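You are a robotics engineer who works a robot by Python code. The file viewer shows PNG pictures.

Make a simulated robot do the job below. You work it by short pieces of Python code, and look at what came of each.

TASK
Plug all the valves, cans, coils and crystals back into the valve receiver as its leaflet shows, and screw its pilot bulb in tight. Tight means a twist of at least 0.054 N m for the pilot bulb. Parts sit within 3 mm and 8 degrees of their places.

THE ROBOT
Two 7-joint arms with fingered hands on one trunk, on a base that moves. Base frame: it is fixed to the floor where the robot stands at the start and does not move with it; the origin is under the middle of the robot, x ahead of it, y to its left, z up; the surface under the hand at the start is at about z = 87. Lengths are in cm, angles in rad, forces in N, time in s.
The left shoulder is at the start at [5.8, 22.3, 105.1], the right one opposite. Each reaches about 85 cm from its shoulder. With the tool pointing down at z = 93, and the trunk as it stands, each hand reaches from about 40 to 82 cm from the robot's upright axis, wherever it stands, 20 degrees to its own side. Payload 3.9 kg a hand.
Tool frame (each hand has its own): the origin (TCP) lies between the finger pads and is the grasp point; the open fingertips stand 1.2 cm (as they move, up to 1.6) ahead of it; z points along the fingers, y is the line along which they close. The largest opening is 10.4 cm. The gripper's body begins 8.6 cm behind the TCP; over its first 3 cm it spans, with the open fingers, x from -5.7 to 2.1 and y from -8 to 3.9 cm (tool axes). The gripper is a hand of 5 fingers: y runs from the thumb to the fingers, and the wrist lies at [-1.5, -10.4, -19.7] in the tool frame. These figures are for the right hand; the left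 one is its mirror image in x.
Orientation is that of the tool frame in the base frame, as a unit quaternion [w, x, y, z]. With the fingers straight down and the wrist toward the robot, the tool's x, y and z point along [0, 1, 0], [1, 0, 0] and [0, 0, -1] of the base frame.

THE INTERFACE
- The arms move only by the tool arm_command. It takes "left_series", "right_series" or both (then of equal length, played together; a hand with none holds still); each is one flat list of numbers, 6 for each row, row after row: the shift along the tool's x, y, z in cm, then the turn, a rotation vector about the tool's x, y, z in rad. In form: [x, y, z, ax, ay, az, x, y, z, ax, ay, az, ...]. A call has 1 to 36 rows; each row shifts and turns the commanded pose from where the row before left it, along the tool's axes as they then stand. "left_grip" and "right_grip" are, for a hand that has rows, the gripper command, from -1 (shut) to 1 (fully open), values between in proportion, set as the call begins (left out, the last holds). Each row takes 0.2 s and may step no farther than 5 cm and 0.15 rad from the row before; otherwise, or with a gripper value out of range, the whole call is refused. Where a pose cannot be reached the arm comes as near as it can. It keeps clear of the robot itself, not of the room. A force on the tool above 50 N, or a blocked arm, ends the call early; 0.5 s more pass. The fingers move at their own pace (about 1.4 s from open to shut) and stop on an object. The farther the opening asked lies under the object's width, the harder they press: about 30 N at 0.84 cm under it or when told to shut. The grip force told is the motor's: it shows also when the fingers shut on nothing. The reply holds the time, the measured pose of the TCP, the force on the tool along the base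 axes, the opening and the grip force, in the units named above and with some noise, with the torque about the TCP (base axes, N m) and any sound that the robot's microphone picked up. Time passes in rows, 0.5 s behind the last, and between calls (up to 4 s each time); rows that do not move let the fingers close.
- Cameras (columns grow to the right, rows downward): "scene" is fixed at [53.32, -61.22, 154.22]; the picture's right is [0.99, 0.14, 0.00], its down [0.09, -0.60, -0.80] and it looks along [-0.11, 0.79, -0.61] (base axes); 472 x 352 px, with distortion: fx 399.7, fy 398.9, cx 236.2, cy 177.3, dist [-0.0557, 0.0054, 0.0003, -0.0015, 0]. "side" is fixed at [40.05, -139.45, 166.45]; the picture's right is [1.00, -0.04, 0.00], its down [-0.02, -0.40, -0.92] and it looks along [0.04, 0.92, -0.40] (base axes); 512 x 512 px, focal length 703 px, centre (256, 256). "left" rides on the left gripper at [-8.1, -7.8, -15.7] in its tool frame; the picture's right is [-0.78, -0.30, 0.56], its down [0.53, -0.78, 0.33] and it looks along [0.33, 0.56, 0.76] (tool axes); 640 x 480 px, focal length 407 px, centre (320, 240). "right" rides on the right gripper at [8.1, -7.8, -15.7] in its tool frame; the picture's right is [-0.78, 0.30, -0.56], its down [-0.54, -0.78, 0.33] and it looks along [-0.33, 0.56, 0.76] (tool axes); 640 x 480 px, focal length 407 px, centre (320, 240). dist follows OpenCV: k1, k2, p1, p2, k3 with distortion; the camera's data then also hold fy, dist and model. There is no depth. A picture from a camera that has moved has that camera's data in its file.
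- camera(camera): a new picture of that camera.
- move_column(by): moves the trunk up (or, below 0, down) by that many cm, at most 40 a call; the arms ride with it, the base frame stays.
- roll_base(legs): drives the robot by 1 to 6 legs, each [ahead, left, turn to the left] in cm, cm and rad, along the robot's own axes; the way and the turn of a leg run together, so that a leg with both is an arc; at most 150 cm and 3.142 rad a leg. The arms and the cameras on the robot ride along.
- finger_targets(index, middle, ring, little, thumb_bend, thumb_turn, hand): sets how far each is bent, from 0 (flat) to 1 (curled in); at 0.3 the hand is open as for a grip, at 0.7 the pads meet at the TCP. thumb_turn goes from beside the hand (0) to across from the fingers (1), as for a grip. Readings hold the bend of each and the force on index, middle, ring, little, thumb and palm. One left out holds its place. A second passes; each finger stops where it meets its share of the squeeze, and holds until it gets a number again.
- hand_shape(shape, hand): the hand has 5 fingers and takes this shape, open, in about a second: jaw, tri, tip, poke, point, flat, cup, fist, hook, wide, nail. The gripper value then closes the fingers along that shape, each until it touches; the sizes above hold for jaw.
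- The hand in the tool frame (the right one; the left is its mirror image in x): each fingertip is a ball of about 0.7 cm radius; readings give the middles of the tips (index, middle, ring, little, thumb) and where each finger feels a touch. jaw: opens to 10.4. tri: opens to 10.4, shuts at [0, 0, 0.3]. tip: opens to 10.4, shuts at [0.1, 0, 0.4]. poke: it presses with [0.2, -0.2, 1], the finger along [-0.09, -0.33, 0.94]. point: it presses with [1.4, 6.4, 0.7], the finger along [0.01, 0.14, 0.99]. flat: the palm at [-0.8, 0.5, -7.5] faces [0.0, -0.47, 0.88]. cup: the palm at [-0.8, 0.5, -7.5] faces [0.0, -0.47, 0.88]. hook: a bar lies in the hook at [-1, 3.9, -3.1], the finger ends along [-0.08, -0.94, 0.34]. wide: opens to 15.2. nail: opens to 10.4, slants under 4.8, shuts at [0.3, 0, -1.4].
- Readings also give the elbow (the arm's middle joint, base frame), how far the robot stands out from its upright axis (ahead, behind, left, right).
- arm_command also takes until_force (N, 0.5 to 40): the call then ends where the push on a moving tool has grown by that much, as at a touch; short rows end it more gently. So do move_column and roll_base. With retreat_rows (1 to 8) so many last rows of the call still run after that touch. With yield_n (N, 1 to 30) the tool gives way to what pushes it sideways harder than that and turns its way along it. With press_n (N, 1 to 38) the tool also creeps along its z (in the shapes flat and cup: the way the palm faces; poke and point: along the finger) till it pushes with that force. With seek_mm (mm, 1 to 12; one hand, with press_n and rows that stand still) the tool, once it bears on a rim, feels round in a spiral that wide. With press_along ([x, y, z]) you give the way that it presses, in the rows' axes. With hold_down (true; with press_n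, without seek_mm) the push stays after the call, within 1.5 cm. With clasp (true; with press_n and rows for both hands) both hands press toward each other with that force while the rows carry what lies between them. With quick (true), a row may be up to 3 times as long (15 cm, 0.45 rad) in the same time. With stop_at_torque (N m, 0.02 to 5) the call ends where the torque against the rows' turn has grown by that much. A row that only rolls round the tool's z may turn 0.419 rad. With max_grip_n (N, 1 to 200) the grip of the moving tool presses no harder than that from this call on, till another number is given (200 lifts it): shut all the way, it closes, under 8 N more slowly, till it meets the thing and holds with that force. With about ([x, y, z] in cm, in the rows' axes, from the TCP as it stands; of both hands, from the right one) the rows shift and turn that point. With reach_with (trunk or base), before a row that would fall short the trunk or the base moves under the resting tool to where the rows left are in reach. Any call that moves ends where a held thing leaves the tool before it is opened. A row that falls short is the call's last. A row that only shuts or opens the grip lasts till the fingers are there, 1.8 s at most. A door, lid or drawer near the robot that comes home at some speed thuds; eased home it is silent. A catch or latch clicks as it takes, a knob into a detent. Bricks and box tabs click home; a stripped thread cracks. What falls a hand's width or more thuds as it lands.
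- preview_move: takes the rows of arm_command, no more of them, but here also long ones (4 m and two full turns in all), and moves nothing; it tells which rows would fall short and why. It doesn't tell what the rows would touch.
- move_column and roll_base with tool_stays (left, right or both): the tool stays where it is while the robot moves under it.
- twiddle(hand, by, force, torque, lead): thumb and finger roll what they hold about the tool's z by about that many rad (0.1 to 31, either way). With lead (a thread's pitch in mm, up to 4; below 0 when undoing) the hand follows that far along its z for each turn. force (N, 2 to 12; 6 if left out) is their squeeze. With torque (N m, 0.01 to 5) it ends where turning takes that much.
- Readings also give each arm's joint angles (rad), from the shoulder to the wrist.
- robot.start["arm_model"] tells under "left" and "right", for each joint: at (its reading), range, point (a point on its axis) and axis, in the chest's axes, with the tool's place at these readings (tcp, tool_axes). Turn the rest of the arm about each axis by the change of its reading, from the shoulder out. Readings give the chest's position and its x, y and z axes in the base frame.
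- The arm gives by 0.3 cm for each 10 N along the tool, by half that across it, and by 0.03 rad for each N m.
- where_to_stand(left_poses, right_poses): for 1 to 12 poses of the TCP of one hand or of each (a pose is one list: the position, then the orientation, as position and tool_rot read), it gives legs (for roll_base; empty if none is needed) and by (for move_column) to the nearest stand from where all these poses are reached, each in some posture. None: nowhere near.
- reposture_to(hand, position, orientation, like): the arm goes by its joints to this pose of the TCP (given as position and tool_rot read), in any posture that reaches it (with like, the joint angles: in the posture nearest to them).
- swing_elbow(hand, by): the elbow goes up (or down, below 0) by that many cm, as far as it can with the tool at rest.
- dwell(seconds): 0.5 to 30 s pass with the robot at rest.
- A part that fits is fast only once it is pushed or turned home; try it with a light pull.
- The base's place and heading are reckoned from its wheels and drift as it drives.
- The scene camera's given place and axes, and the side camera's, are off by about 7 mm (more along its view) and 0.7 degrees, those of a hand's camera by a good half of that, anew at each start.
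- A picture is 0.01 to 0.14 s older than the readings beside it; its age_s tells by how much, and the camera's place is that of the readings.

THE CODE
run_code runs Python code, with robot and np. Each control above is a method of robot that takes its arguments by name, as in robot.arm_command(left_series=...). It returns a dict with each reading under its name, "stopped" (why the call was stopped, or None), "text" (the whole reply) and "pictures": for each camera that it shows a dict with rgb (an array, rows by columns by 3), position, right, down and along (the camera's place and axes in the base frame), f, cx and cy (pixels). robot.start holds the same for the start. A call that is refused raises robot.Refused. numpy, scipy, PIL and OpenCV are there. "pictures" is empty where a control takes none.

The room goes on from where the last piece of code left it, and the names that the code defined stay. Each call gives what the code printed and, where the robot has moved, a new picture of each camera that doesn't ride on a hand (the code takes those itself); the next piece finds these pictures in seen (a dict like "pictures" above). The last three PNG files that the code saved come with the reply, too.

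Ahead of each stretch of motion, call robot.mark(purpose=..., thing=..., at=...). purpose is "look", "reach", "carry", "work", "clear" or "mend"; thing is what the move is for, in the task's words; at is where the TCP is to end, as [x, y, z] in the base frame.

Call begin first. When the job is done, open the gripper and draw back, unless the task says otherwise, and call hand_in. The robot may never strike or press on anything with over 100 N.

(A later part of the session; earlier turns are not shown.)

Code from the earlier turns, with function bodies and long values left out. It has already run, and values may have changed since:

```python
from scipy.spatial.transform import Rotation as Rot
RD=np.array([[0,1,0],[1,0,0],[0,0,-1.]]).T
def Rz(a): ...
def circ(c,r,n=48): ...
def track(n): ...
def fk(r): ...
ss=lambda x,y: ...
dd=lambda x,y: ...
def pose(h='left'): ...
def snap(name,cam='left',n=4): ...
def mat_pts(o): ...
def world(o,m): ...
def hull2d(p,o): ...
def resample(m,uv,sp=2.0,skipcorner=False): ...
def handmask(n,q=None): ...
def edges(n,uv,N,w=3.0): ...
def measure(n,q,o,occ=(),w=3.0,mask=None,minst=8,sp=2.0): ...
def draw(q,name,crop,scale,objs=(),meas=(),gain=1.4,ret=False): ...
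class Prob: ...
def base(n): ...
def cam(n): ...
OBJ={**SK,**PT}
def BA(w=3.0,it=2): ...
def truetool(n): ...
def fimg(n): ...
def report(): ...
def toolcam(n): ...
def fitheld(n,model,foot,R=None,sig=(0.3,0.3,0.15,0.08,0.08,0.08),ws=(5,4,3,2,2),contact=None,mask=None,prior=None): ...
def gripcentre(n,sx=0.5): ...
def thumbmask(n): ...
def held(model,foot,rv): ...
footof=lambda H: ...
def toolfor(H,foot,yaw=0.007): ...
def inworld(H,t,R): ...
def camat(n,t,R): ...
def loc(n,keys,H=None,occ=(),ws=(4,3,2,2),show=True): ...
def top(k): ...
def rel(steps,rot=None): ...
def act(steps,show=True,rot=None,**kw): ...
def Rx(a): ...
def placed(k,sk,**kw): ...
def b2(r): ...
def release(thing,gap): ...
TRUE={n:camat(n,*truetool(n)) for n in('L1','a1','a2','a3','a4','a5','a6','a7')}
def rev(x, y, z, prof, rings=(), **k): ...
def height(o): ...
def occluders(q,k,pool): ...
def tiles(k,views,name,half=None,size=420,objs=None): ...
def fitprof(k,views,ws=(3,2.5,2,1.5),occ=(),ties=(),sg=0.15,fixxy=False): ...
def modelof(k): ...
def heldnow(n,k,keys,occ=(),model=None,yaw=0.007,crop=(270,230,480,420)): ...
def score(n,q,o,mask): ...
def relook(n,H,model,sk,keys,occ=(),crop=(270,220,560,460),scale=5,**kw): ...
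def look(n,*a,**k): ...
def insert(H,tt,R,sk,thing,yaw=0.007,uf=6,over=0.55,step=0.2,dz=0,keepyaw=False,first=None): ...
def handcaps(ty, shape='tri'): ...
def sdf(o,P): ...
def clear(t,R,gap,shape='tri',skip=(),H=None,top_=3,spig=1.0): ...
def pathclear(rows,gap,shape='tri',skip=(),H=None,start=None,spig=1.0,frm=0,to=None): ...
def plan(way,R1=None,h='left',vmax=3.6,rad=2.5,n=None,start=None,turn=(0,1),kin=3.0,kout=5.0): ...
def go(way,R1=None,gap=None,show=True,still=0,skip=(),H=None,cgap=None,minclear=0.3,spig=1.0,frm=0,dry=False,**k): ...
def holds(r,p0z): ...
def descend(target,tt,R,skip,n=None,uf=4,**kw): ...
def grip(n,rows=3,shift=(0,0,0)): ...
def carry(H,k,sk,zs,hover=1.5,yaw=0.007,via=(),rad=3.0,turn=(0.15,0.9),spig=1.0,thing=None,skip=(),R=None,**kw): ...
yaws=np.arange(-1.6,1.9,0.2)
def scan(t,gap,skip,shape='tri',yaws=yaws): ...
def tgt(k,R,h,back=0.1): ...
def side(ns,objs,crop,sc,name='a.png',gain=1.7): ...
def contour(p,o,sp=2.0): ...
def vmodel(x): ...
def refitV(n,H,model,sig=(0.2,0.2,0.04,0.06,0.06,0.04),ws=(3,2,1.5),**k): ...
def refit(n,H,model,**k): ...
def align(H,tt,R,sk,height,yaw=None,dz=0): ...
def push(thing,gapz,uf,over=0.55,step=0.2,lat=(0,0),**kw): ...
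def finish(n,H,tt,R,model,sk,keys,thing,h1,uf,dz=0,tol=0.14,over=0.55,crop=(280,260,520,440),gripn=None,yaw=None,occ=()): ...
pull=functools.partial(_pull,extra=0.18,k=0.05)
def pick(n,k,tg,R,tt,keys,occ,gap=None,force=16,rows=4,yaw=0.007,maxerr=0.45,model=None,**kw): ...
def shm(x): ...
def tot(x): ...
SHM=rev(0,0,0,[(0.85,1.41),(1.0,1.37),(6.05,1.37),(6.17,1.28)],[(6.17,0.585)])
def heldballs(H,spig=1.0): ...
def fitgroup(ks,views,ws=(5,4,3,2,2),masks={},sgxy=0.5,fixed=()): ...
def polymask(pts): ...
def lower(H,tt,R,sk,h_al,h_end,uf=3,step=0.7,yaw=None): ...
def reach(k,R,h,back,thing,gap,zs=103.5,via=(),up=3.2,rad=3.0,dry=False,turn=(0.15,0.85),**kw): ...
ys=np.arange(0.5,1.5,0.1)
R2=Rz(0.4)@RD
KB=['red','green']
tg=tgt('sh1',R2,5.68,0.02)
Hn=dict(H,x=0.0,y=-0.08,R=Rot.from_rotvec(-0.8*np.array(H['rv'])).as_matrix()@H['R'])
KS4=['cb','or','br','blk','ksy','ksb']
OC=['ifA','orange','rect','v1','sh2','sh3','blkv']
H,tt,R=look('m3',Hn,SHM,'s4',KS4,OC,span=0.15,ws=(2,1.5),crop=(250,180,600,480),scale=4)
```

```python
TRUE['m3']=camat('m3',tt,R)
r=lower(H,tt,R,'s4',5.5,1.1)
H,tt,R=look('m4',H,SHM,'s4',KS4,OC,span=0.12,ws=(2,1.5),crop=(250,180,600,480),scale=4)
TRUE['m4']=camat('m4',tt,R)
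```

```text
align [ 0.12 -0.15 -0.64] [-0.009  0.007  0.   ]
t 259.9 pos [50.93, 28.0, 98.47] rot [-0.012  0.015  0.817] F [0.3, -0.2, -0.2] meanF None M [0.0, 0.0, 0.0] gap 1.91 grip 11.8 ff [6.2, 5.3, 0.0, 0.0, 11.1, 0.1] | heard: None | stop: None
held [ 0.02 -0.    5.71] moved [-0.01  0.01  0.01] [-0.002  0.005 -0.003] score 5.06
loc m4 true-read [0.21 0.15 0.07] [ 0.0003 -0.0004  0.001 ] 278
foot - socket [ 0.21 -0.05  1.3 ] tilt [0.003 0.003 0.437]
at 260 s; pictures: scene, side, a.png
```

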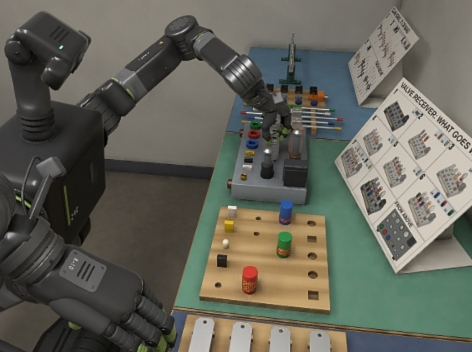

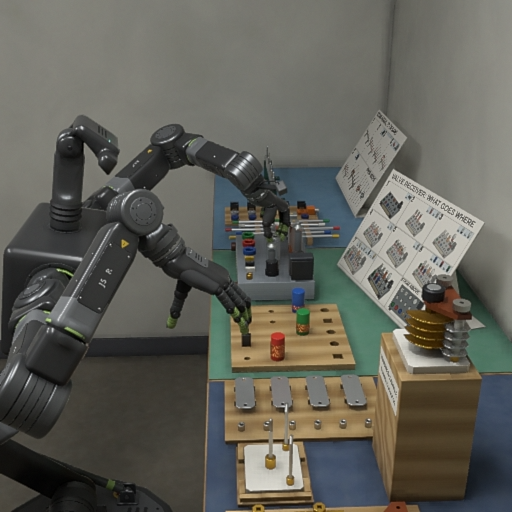

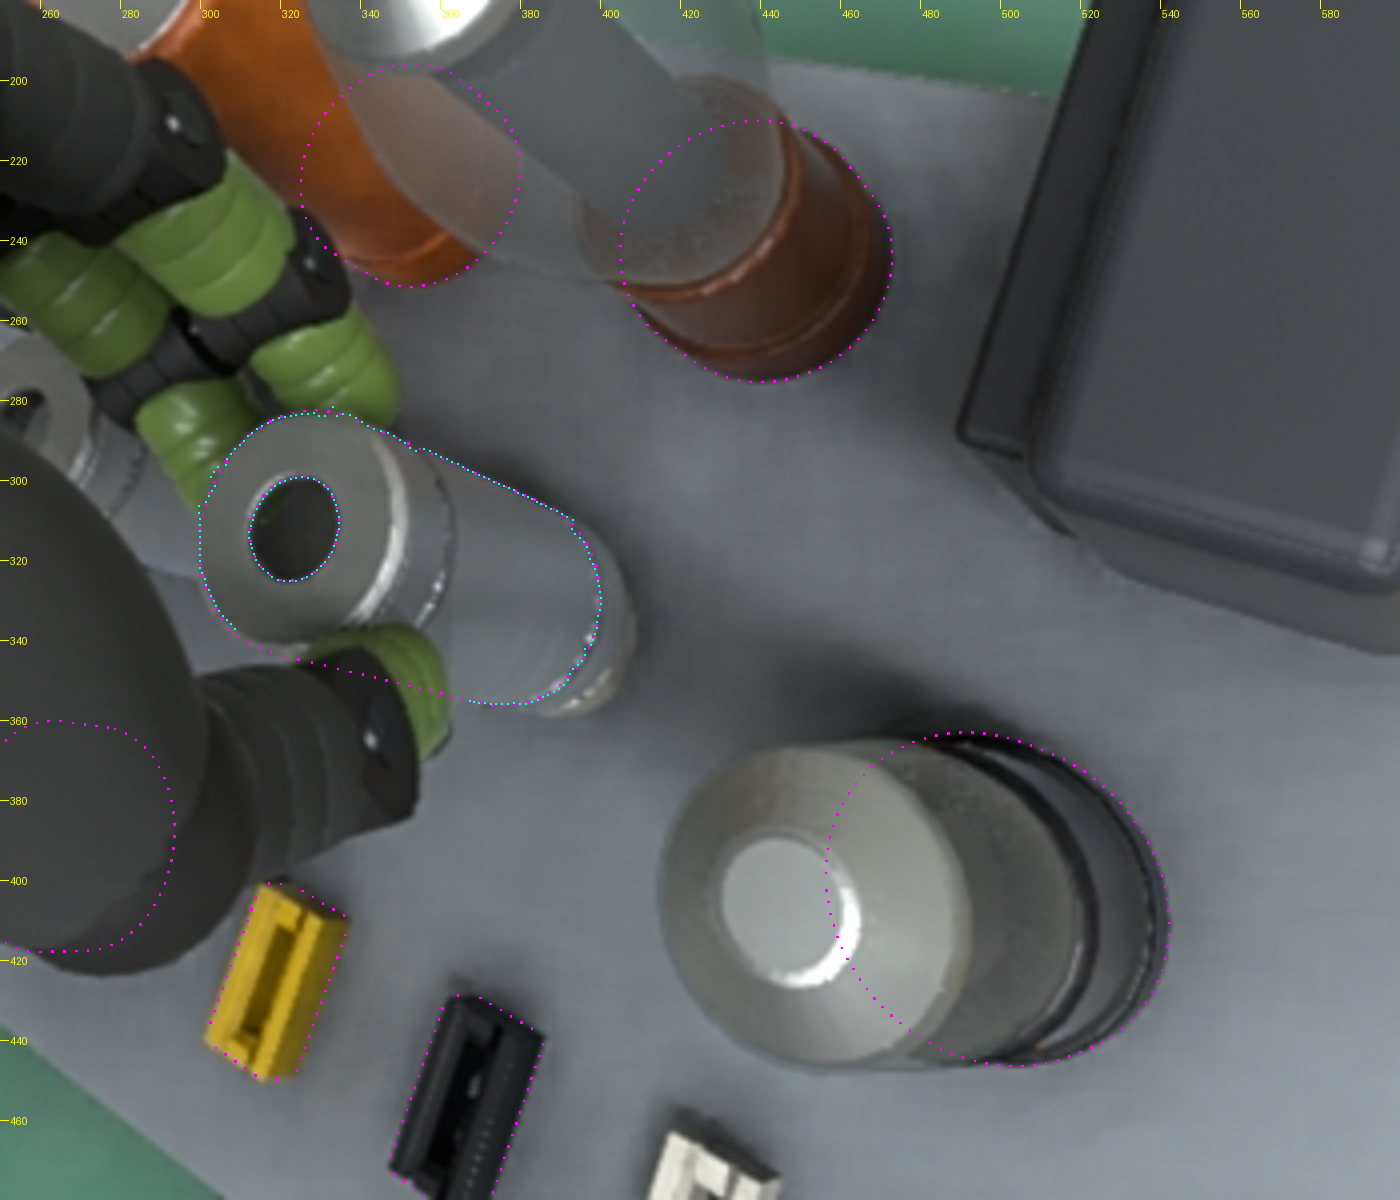

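```python
r=push('shield can',1.3,9,over=0.9,lat=(-0.16,0.04))
H,tt,R=look('m5',H,SHM,'s4',KS4,OC,span=0.12,ws=(2,1.5),crop=(250,180,600,480),scale=4,sig=(0.2,0.2,0.15,0.06,0.06,0.04))
TRUE['m5']=camat('m5',tt,R)
if r.get('heard') and 'snap' in str(r['heard']):
    ok=pull('shield can');print(ok)
    if ok: release('shield can',3.7);placed('sh1','s4')
```

```text
seat z (reading) 97.17
t 262.8 pos [50.96, 28.3, 97.08] rot [-0.009  0.012  0.819] F [0.9, 2.2, 2.7] meanF None M [0.02, 0.01, 0.0] gap 1.97 grip 11.4 ff [6.6, 7.0, 0.1, 0.1, 10.8, 0.0] | heard: snap | stop: stopped in row 11 (left hand): the force on the tool changed by as much as was asked; the commanded pose now lies on the row's line, as far along as the tool got
held [-0.02  0.02  5.55] moved [-0.04  0.02 -0.17] [-0.007 -0.     0.   ] score 4.72
loc m5 true-read [-0.05 -0.02 -0.02] [-0.0003  0.0007  0.0006] 295
foot - socket [ 0.02  0.08 -0.01] tilt [ 0.009 -0.004  0.438]
pull: d 0.32 dz 0.11 F [-1.0, 1.9, -2.7] meanF [0.38, 1.89, -3.12] heard None None
True
t 265.5 pos [51.01, 28.18, 97.32] rot [-0.009  0.015  0.817] F [-0.4, 0.1, -0.3] meanF [-0.01, 0.82, -1.04] M [0.0, 0.02, 0.02] gap 3.84 grip 0.0 ff [0.1, 0.0, 0.1, 0.0, 0.1, 0.1] | heard: None | stop: None
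at 265 s; pictures: scene, side, a.png
```

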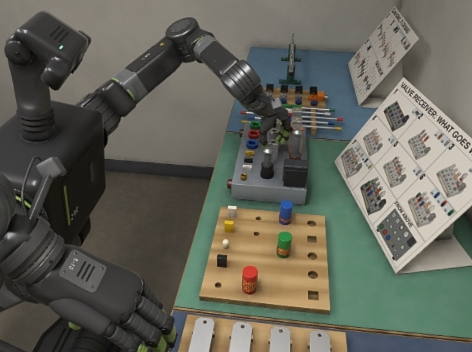

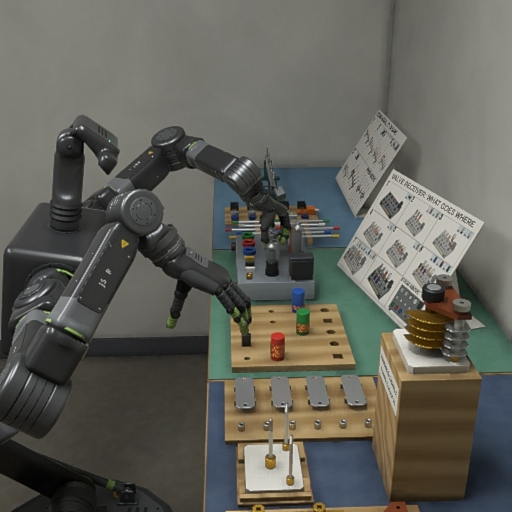

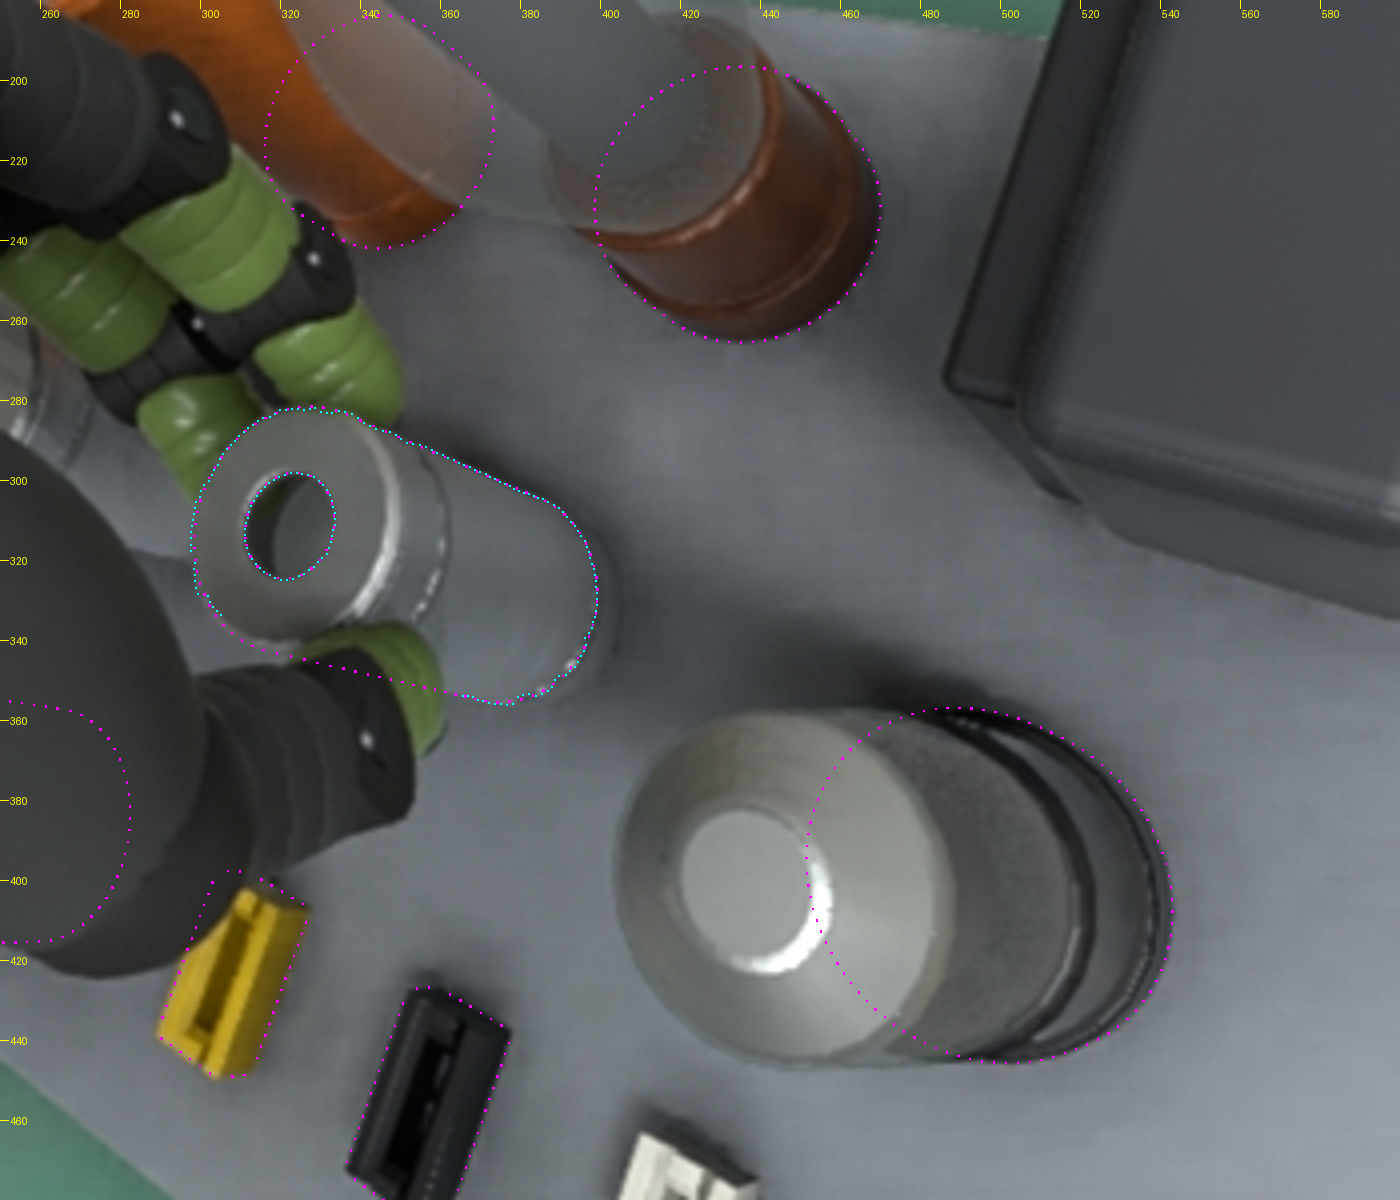

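```python
def show(k): print(k,{j:(np.round(v,2).tolist() if not isinstance(v,(str,bool)) else v) for j,v in OBJ[k].items() if j not in('uv','R','bodies')})
for k in ['green','red','blue','cg','cr','cb','bs','ksy','kblk','kyel','kwh','bulb']: show(k)
print('      '+' '.join('%5.1f'%y for y in yaws))
import copy
O0=copy.deepcopy(OBJ)
for k,sk in [('green','cg'),('red','cr'),('blue','cb')]:
    print(k[:4].ljust(5),scan(footof(OBJ[k])+[0,0,4.7],4.0,[k]))
    print(sk.ljust(5),scan(top(sk)+[0,0,4.5],3.9,[k,sk]))
    placed(k,sk)
for k in O0: OBJ[k]=O0[k]
```

```text
green {'k': 'rev', 'x': 55.58, 'y': -1.25, 'z': 87.48, 'a': 2.98, 'h': 5.29, 'yaw': -0.0}
red {'k': 'rev', 'x': 49.25, 'y': -11.7, 'z': 87.48, 'a': 2.98, 'h': 5.29, 'yaw': -0.0}
blue {'k': 'rev', 'x': 55.5, 'y': 9.17, 'z': 87.48, 'a': 2.98, 'h': 5.29, 'yaw': -0.0}
cg {'k': 'rev', 'x': 44.7, 'y': 45.65, 'z': 91.52, 'a': 3.53, 'h': 1.2, 'b': 3.53, 'yaw': -0.0}
cr {'k': 'rev', 'x': 44.74, 'y': 40.27, 'z': 91.52, 'a': 3.53, 'h': 1.2, 'b': 3.53, 'yaw': -0.0}
cb {'k': 'rev', 'x': 44.76, 'y': 34.88, 'z': 91.52, 'a': 3.53, 'h': 1.2, 'b': 3.53, 'yaw': 0.0}
bs {'k': 'rev', 'x': 44.25, 'y': 19.27, 'z': 91.52, 'a': 1.32, 'h': 0.89, 'b': 1.32, 'yaw': 0.0}
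ksy {'k': 'box', 'x': 44.6, 'y': 30.33, 'z': 91.52, 'a': 2.36, 'b': 1.18, 'h': 0.81, 'yaw': 0.01}
kblk {'k': 'box', 'x': 42.75, 'y': -6.55, 'z': 87.48, 'a': 2.1, 'b': 1.0, 'h': 2.8, 'yaw': 0.01}
kyel {'k': 'box', 'x': 42.75, 'y': 3.95, 'z': 87.48, 'a': 2.1, 'b': 1.0, 'h': 2.8, 'yaw': 0.01}
kwh {'k': 'box', 'x': 42.75, 'y': 9.15, 'z': 87.48, 'a': 2.1, 'b': 1.0, 'h': 2.8, 'yaw': 0.01}
bulb {'k': 'rev', 'x': 42.78, 'y': -1.3, 'z': 87.48, 'a': 2.0, 'h': 1.0, 'prof': [[0.0, 0.5], [0.8, 0.68], [1.5, 0.65], [2.0, 0.25]], 'rings': []}
       -1.6  -1.4  -1.2  -1.0  -0.8  -0.6  -0.4  -0.2  -0.0   0.2   0.4   0.6   0.8   1.0   1.2   1.4   1.6   1.8
gree    3.6   3.6   3.6   3.6   3.6   3.6   3.6   3.6   3.6   3.6   3.6   3.6   3.6   3.6   3.6   3.6   3.6   3.6
cg      3.4   3.0   2.6   2.0   1.4   0.8   0.4   0.3   0.6   0.5   0.7   1.1   1.6   2.3   2.9   3.4   3.5   3.5
red     3.6   3.6   3.6   3.6   3.6   3.6   3.6   3.6   3.6   3.6   3.6   3.6   3.6   3.6   3.6   3.6   3.6   3.6
cr      0.1   0.1   0.5   0.9   1.2   0.6   0.3   0.4   0.6   0.6   0.8   1.3   0.6  -0.1  -0.5  -0.6  -0.3  -0.4
blue    3.4   3.4   3.6   3.6   3.6   3.6   3.6   3.6   3.1   2.6   2.3   2.2   2.3   2.4   2.1   2.0   2.2   2.6
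cb      0.1   0.2   0.5   1.0   1.0   0.5   0.4   0.5   0.6   0.7   1.0   1.4   0.7  -0.0  -0.5  -0.6  -0.3  -0.4
at 265 s; pictures: none, as the robot has not moved
```

```python
RC=Rz(0.6)@RD
tg=reach('green',RC,4.75,0.03,'green coil',4.0,zs=103.5,via=[(50.3,18,103.5)],rad=[2.5,6,2.5],skip=['sh1','v1'])
snap('n1');tt,R=loc('n1',['green','red'],occ=['green','red'])
TRUE['n1']=camat('n1',tt,R)
draw(TRUE['n1'],'a.png',(200,120,640,480),3,[OBJ[k] for k in ['green','red','kblk','bulb','kyel']])
print(tg-tt)
```

```text
rows 15 clear [(0.92, 'orange', 0), (1.15, 'sh2', 0), (1.43, 'rect', 0), (1.83, 'v2', 0)]
t 268.8 pos [55.52, -1.36, 95.44] rot [ 0.    -0.003  0.608] F [-0.3, 0.3, 0.1] meanF None M [0.0, 0.03, -0.01] gap 3.99 grip 0.0 ff [0.1, 0.1, 0.0, 0.0, 0.0, 0.2] | heard: None | stop: None
loc n1 true-read [-0.02  0.05  0.07] [-0.0006  0.0003  0.    ] 114
[ 0.06034762  0.04588048 -3.27953259]
at 269 s; pictures: scene, side, a.png
```

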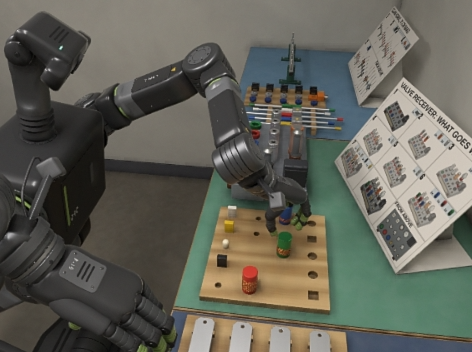

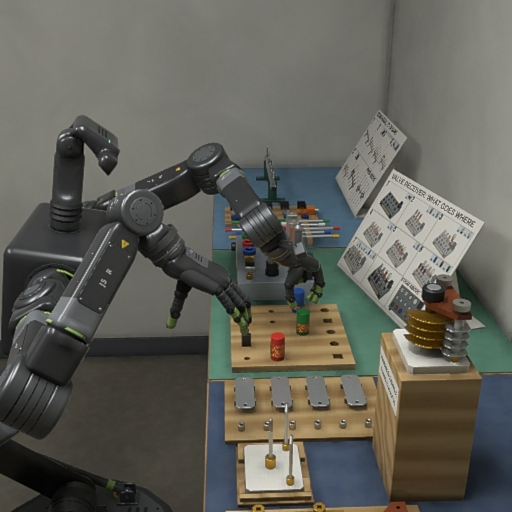

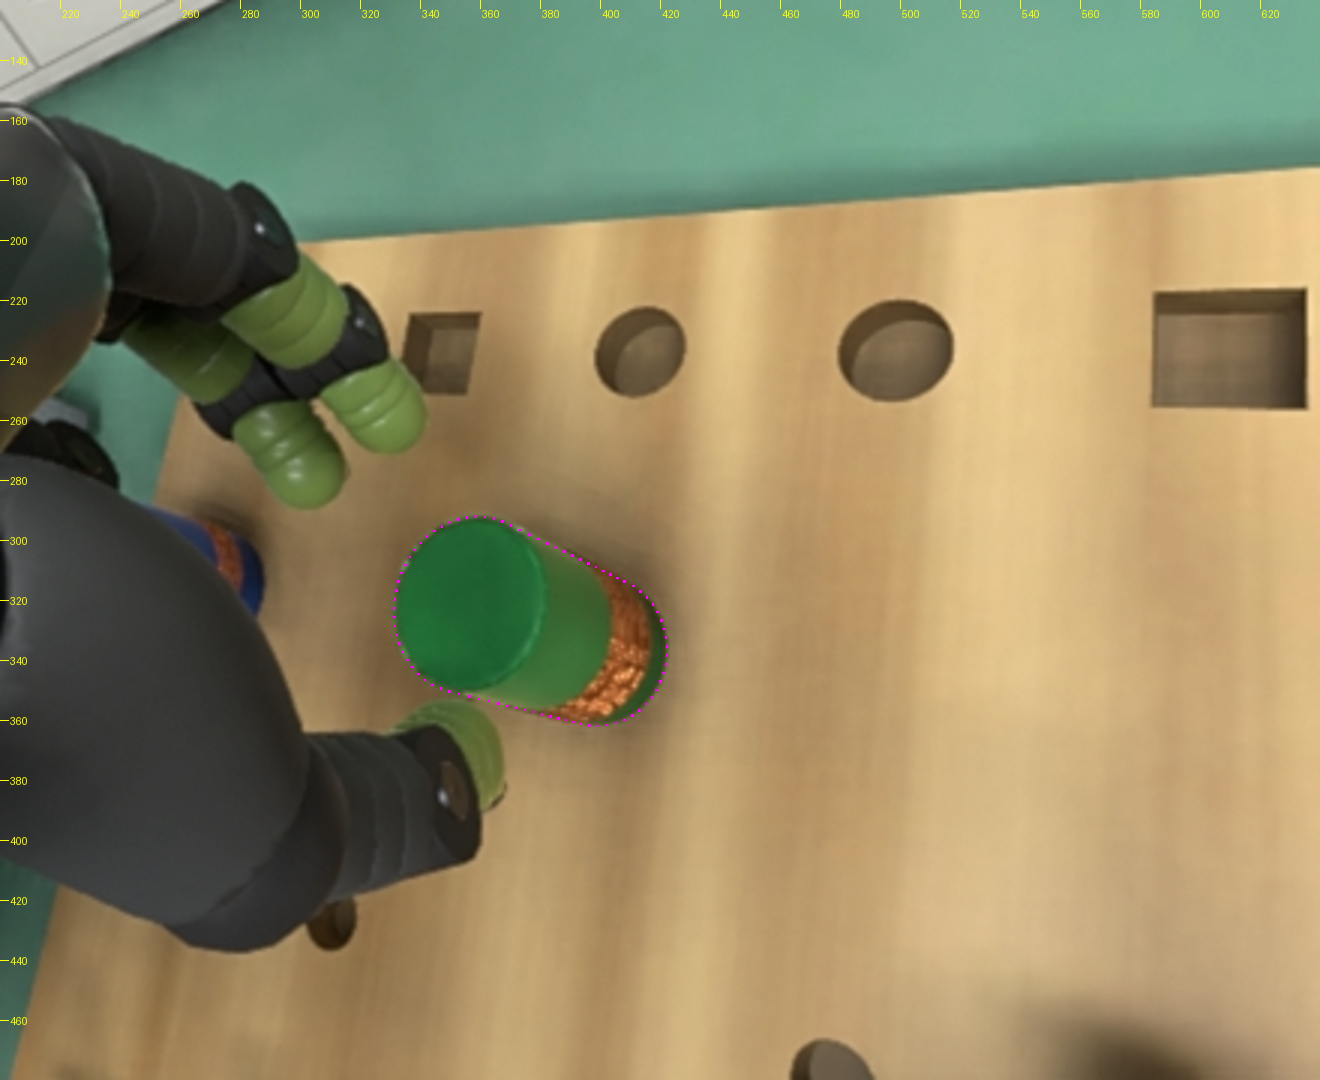

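```python
CM=modelof('green')
H=pick('n2','green',tg,RC,tt,[],['green','red'],force=14,rows=5,model=CM)
```

```text
rows 6 clear [(3.6, 'board', 5), (5.11, 'blue', 5), (7.05, 'red', 5), (9.31, 'kblk', 5)]
t 270.7 pos [55.66, -1.44, 92.07] rot [ 0.001 -0.001  0.597] F [-0.4, -0.4, 0.1] meanF None M [-0.01, 0.03, 0.04] gap 3.99 grip 0.1 ff [0.0, 0.0, 0.0, 0.1, 0.1, 0.0] | heard: None | stop: None
loc n2a true-read [-0.16  0.1   0.09] [-0.0002 -0.0005  0.    ] 111
to go [0.06 0.08 0.07]
t 273.0 pos [55.51, -1.33, 92.12] rot [ 0.001 -0.001  0.597] F [0.1, 0.1, 0.1] meanF [0.14, 0.15, 0.07] M [0.01, 0.0, 0.04] gap 2.22 grip 12.9 ff [6.4, 4.9, 0.0, 0.0, 11.1, 0.0] | heard: None | stop: None
tips [[-0.83, 1.67, 0.44], [0.93, 1.64, 0.46], [2.43, -0.61, -6.51], [3.72, -0.47, -7.01], [0.04, -2.08, 0.28]] [[-0.72, 1.14, 0.34], [0.63, 1.3, 0.48], None, None, [0.14, -1.54, 0.3]]
foot expected [0.03 0.1  4.64] fit [-0.01 -0.07  4.65] [-0.003 -0.002  0.001]
at 273 s; pictures: scene, side, b.png
```

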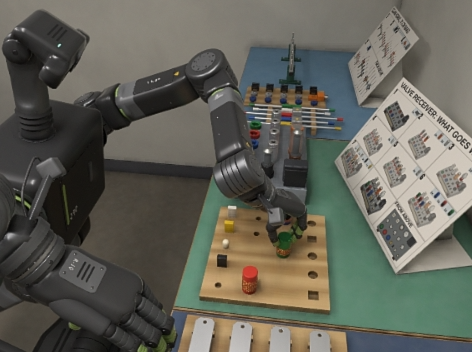

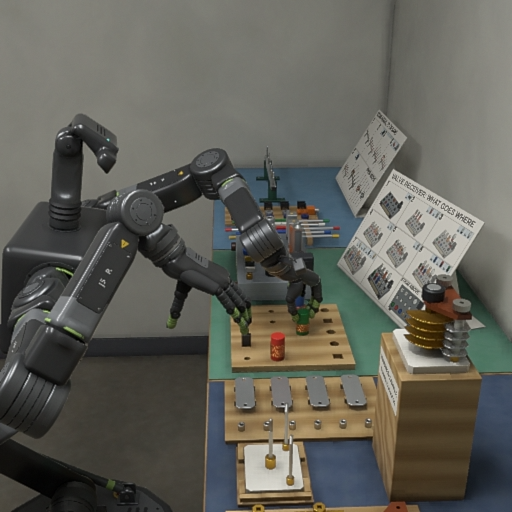

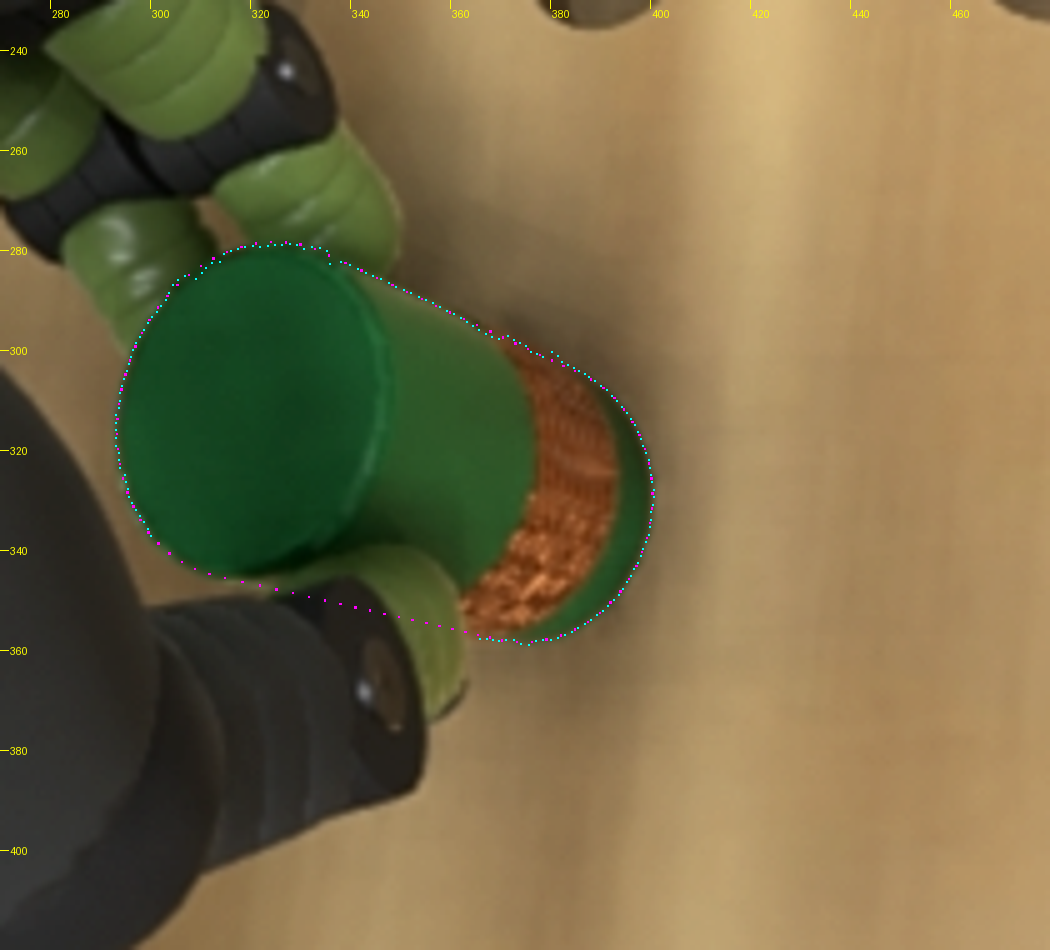

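```python
r=carry(H,'green','cg',101.5,hover=1.9,yaw=0.06,via=[(44.0,15,101.5)],rad=[3,8,2.0],spig=1.1,thing='green coil',skip=['cg'],minclear=0.8)
KC=['cg','cr','cb','sh4','sh3','sh2'];OC=['sh4','sh3','sh2','sh1']
H,tt,R=look('n3',H,CM,'cg',KC,OC,span=0.15,ws=(2,1.5),crop=(250,180,600,480),scale=4)
```

```text
rows 21 clear [(2.0, 'chassis', 20), (2.34, 'sh4', 20), (2.47, 'blkv', 10), (2.76, 'cr', 20)]
t 278.3 pos [45.1, 45.86, 99.16] rot [0.004 0.007 0.649] F [-0.5, 0.2, -0.7] meanF None M [0.01, 0.02, 0.03] gap 2.17 grip 14.2 ff [6.4, 6.7, 0.0, 0.1, 12.3, 0.0] | heard: None | stop: None
held [-0.08 -0.16  4.63] moved [-0.07 -0.08 -0.02] [ 0.044 -0.028 -0.005] score 4.76
loc n3 true-read [-0.06  0.03 -0.04] [ 0.0014 -0.0006  0.0008] 346
foot - socket [0.24 0.1  1.77] tilt [-0.046  0.025  0.064]
at 278 s; pictures: scene, side, a.png
```

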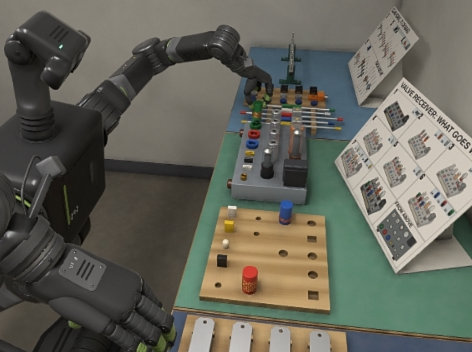

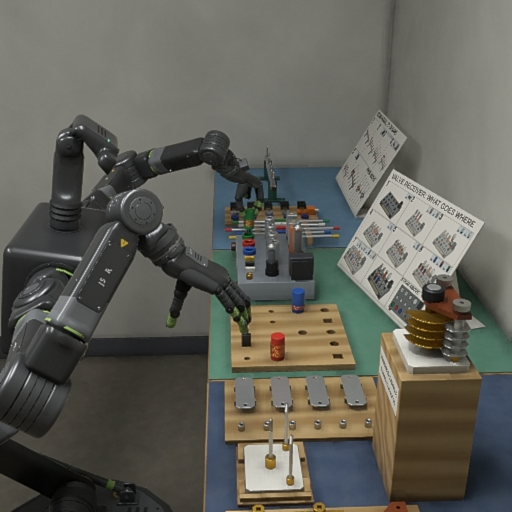

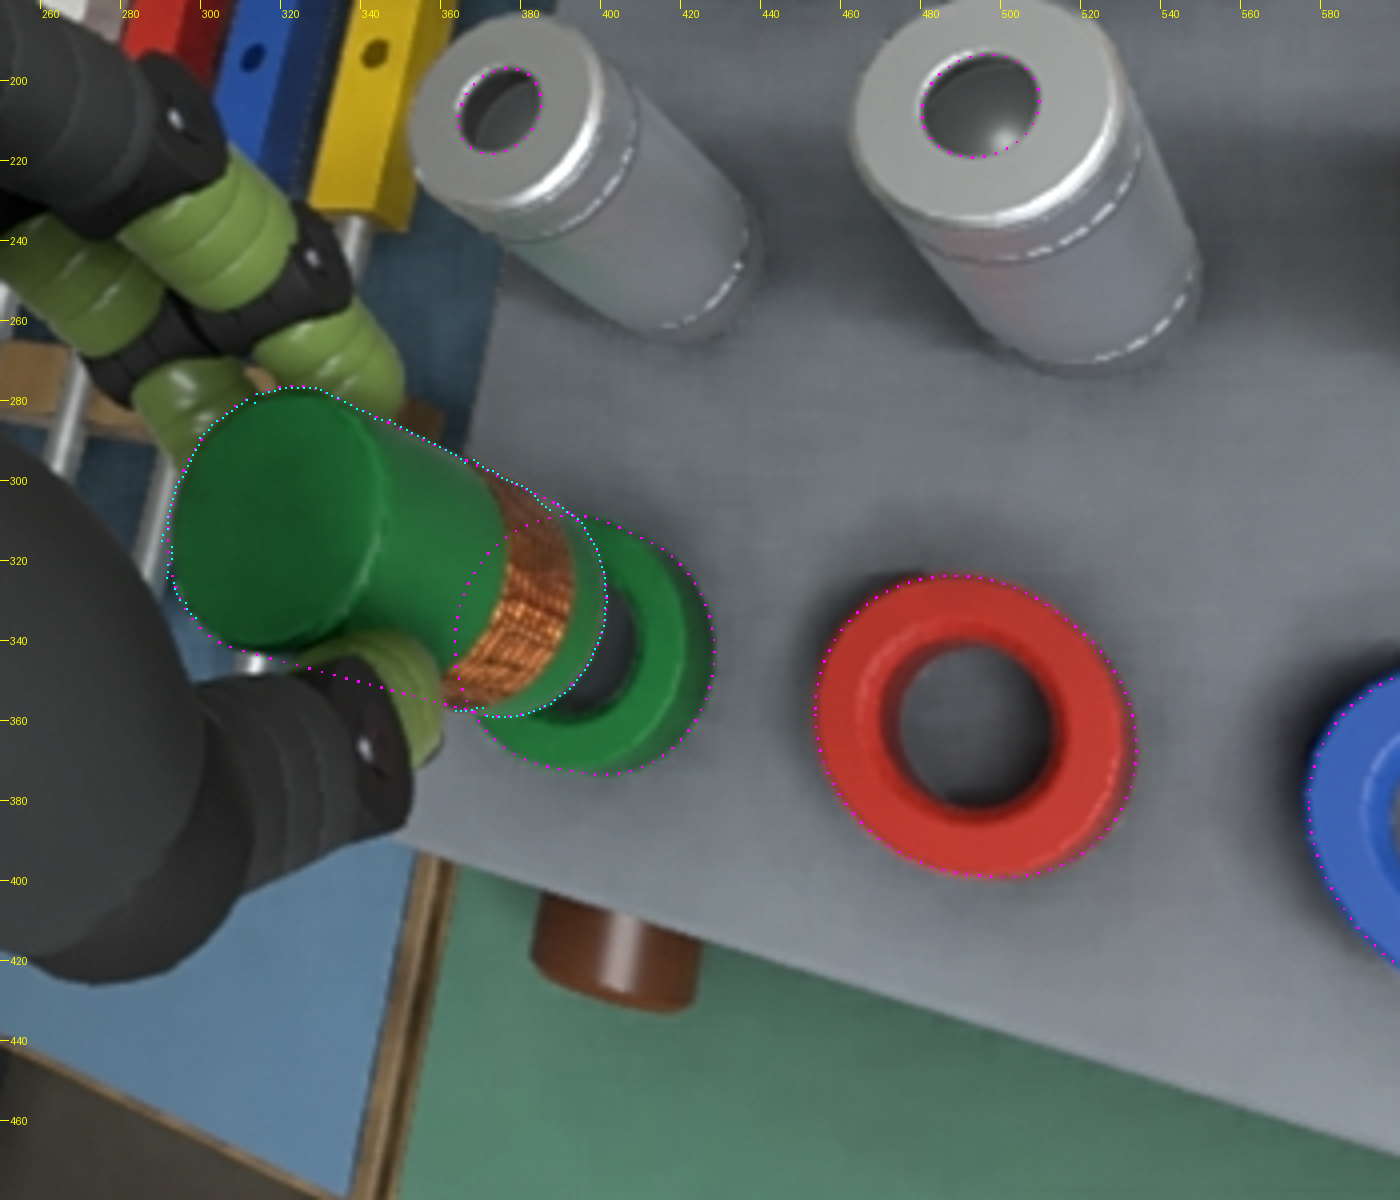

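```python
r,H,tt,R=finish('n4',H,tt,R,CM,'cg',KC,'green coil',1.3,10,over=0.9,occ=OC,crop=(270,230,520,430))
```

```text
align [-0.34 -0.31 -0.47] [ 0.047 -0.023  0.001]
t 279.1 pos [44.59, 45.45, 98.79] rot [ 0.037 -0.029  0.646] F [0.2, -1.7, -0.3] meanF None M [-0.02, 0.02, -0.02] gap 2.13 grip 13.3 ff [6.4, 6.5, 0.0, 0.1, 12.3, 0.0] | heard: None | stop: None
held [-0.08 -0.15  4.6 ] moved [-0.    0.   -0.02] [-0.007  0.007 -0.004] score 5.03
loc n4a true-read [ 0.04  0.01 -0.09] [ 0.0015 -0.0008  0.0032] 350
foot - socket [-0.07 -0.14  1.38] tilt [ 0.005 -0.002  0.068]
seat z (reading) 97.41
t 282.0 pos [44.6, 45.67, 97.31] rot [ 0.036 -0.036  0.648] F [2.0, 2.3, 1.5] meanF None M [-0.02, -0.01, 0.03] gap 2.07 grip 13.8 ff [8.2, 8.2, 0.0, 0.0, 12.4, 0.1] | heard: snap | stop: stopped in row 12 (left hand): the force on the tool changed by as much as was asked; the commanded pose now lies on the row's line, as far along as the tool got
held [0.16 0.19 4.57] moved [ 0.25  0.34 -0.03] [-0.031 -0.003  0.006] score 3.66
loc n4b true-read [ 0.04  0.04 -0.08] [ 0.0024 -0.0008  0.0028] 363
foot - socket [ 0.1   0.52 -0.03] tilt [ 0.023 -0.036  0.063]
at 282 s; pictures: scene, side, a.png
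```

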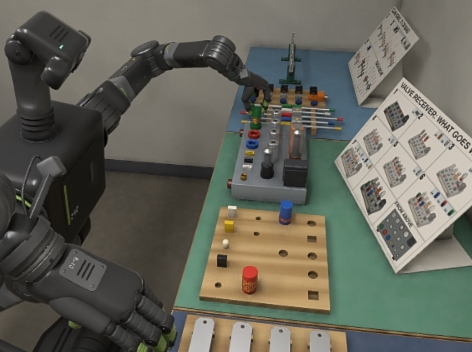

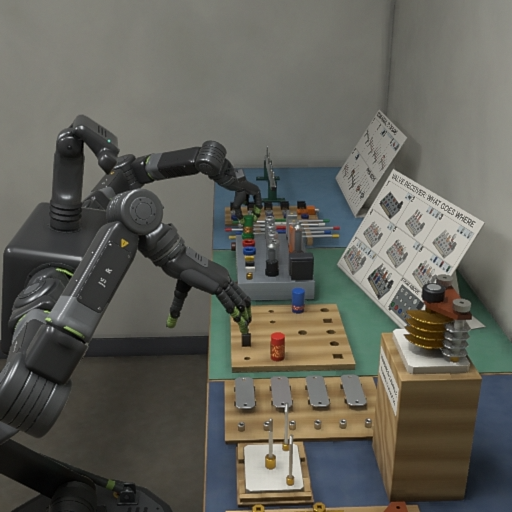

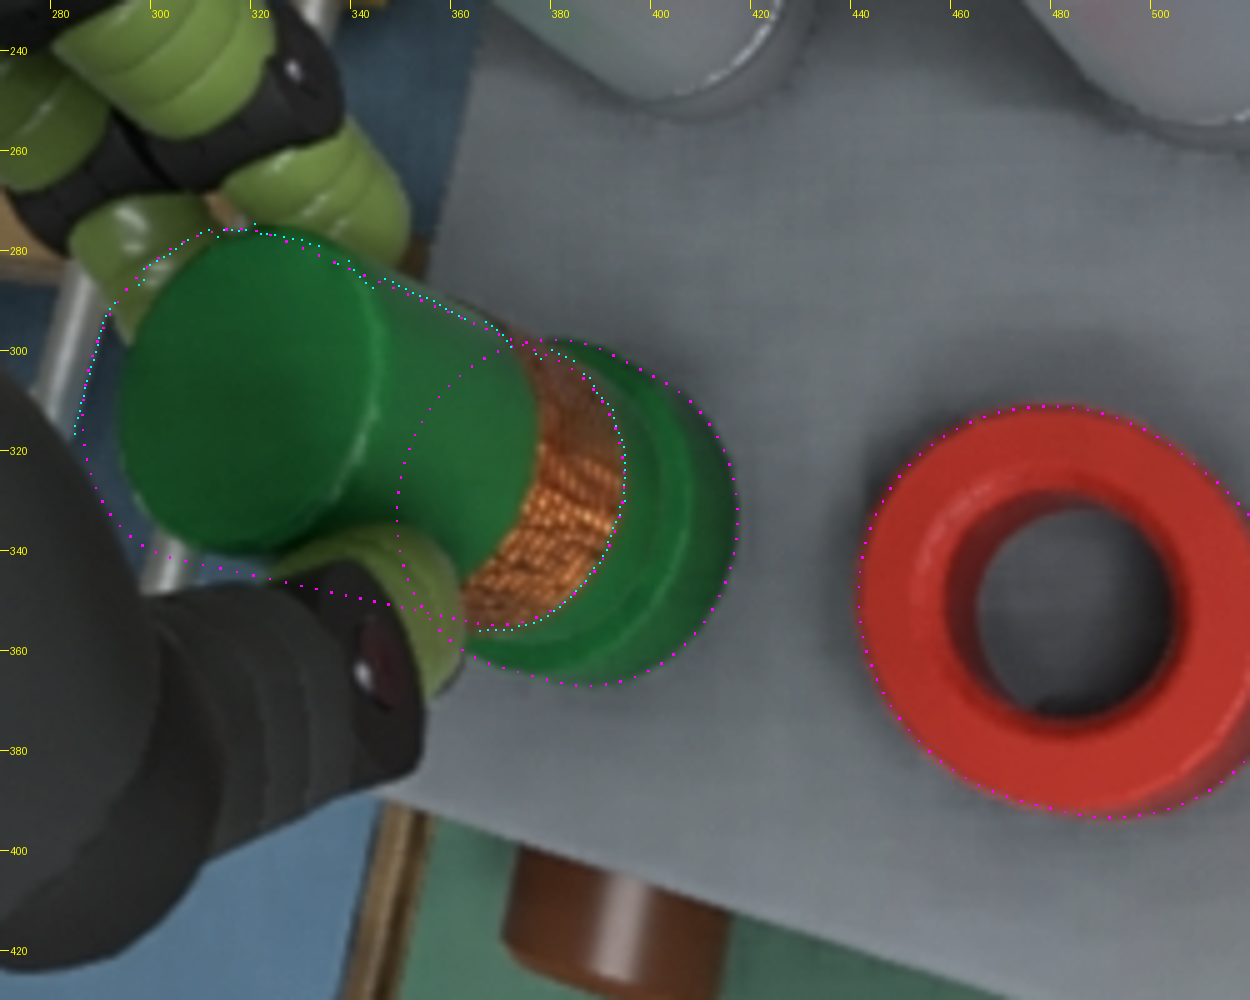

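```python
ok=pull('green coil');print(ok)
if ok:
    release('green coil',3.9);placed('green','cg')
    snap('n5');t5,R5=loc('n5',['cr','cb','sh4','sh3','sh2'],occ=OC)
    draw(camat('n5',t5,R5),'a.png',(270,230,520,430),5,[OBJ[k] for k in ['green','cg','cr']])
```

```text
pull: d 0.26 dz 0.03 F [3.1, 2.1, -0.5] meanF [2.88, 2.47, 0.08] heard None None
pull: d 0.09 dz 0.05 F [2.6, 3.5, -1.9] meanF [2.49, 2.26, -1.85] heard None None
True
t 285.4 pos [44.6, 45.61, 97.5] rot [ 0.037 -0.029  0.651] F [-0.3, 0.0, 0.9] meanF [0.98, 0.78, -0.87] M [-0.02, 0.01, 0.01] gap 4.07 grip 0.1 ff [0.0, 0.0, 0.1, 0.1, 0.0, 0.0] | heard: None | stop: None
loc n5 true-read [-0.03 -0.01 -0.02] [ 0.0017 -0.0004  0.0002] 298
at 285 s; pictures: scene, side, a.png
```

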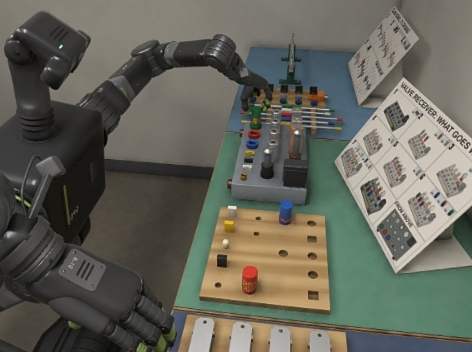

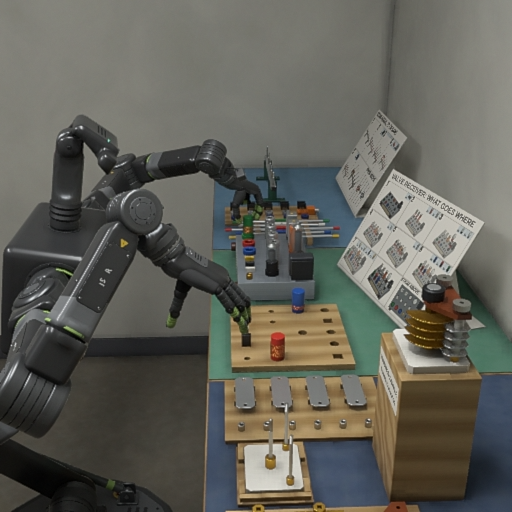

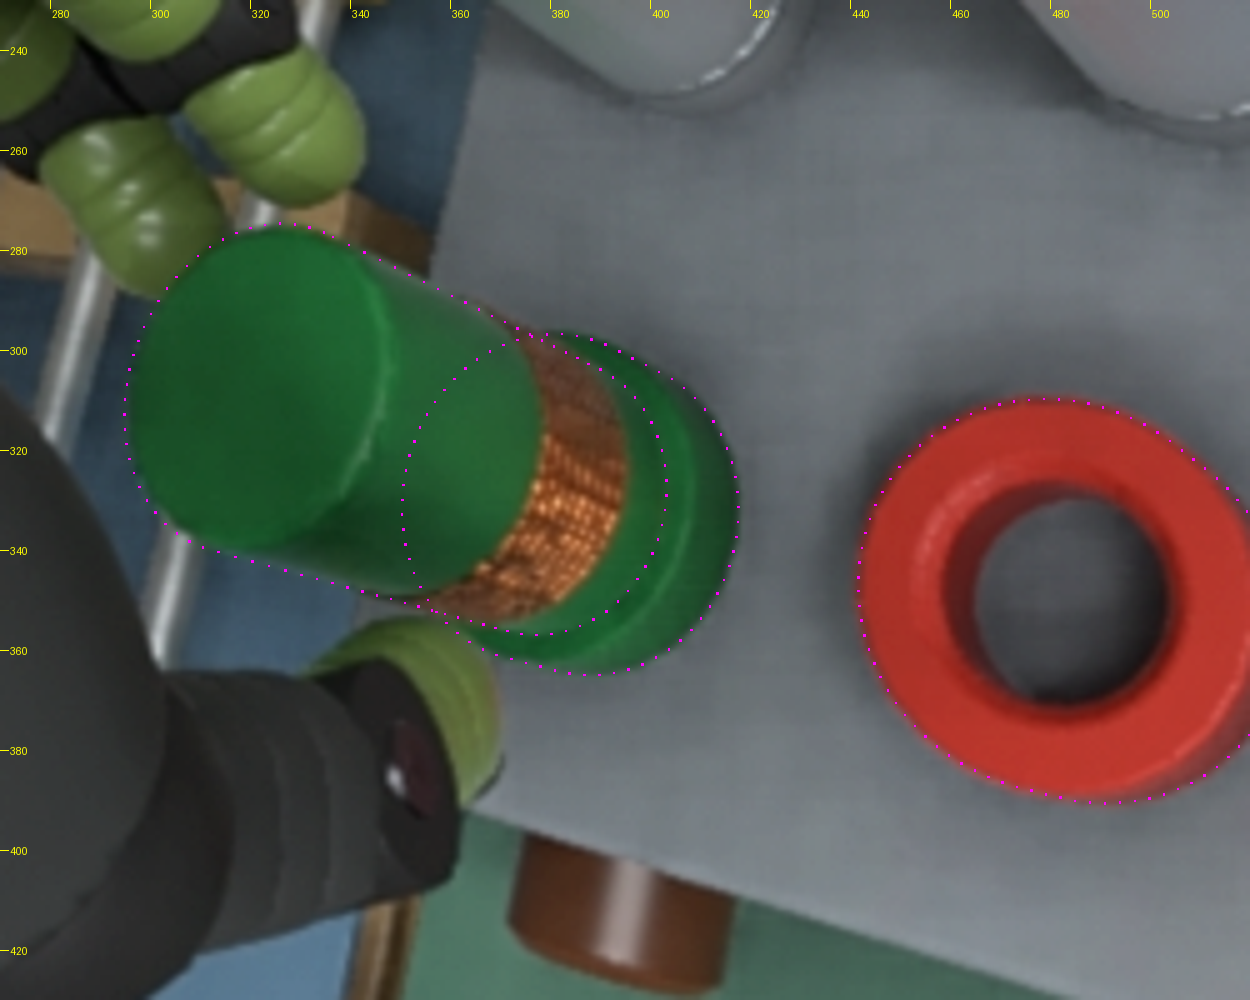

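```python
RC=Rz(0.55)@RD
tg=reach('red',RC,4.75,0.0,'red coil',4.0,zs=102,via=[(44.3,20,102)],rad=[2.0,8,2.5],skip=['green'])
snap('o1');tt,R=loc('o1',['red'],occ=['red'])
TRUE['o1']=camat('o1',tt,R)
draw(TRUE['o1'],'a.png',(100,120,640,480),2.5,[OBJ[k] for k in ['red','kblk','bulb','kyel']])
print(tg-tt)
assert np.abs((tg-tt)[:2]).max()<0.6
H=pick('o2','red',tg,RC,tt,[],['red'],force=14,rows=5,model=CM)
```

```text
rows 22 clear [(1.4, 'sh4', 0), (1.91, 'red', 21), (1.94, 'blkv', 9), (2.12, 'v4', 0)]
t 291.1 pos [49.28, -11.62, 95.61] rot [-0.001 -0.004  0.549] F [-0.7, 0.0, 0.3] meanF None M [-0.02, -0.01, 0.04] gap 4.1 grip 0.1 ff [0.1, 0.0, 0.0, 0.0, 0.1, 0.0] | heard: None | stop: None
loc o1 true-read [-0.03 -0.07 -0.04] [0.     0.0004 0.    ] 110
Traceback (most recent call last):
  File "code119", line 6, in <module>
    draw(TRUE['o1'],'a.png',(100,120,640,480),2.5,[OBJ[k] for k in ['red','kblk','bulb','kyel']])
    ~~~~^^^^^^^^^^^^^^^^^^^^^^^^^^^^^^^^^^^^^^^^^^^^^^^^^^^^^^^^^^^^^^^^^^^^^^^^^^^^^^^^^^^^^^^^^
  File "code21", line 66, in draw
    im=overlay(q,None,crop,scale,[world(o,contour(q,o,3)[0]) for o in objs],step=20,ret=True,gain=gain);d=ImageDraw.Draw(im)
  File "code9", line 12, in overlay
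    im=Image.fromarray(np.clip(p['rgb']*gain,0,255).astype(np.uint8)).crop(crop); im=im.resize((im.width*scale,im.height*scale),Image.BICUBIC)
                                                                                     ~~~~~~~~~^^^^^^^^^^^^^^^^^^^^^^^^^^^^^^^^^^^^^^^^^^^^^^^^
TypeError: 'float' object cannot be interpreted as an integer
at 291 s; pictures: scene, side
```

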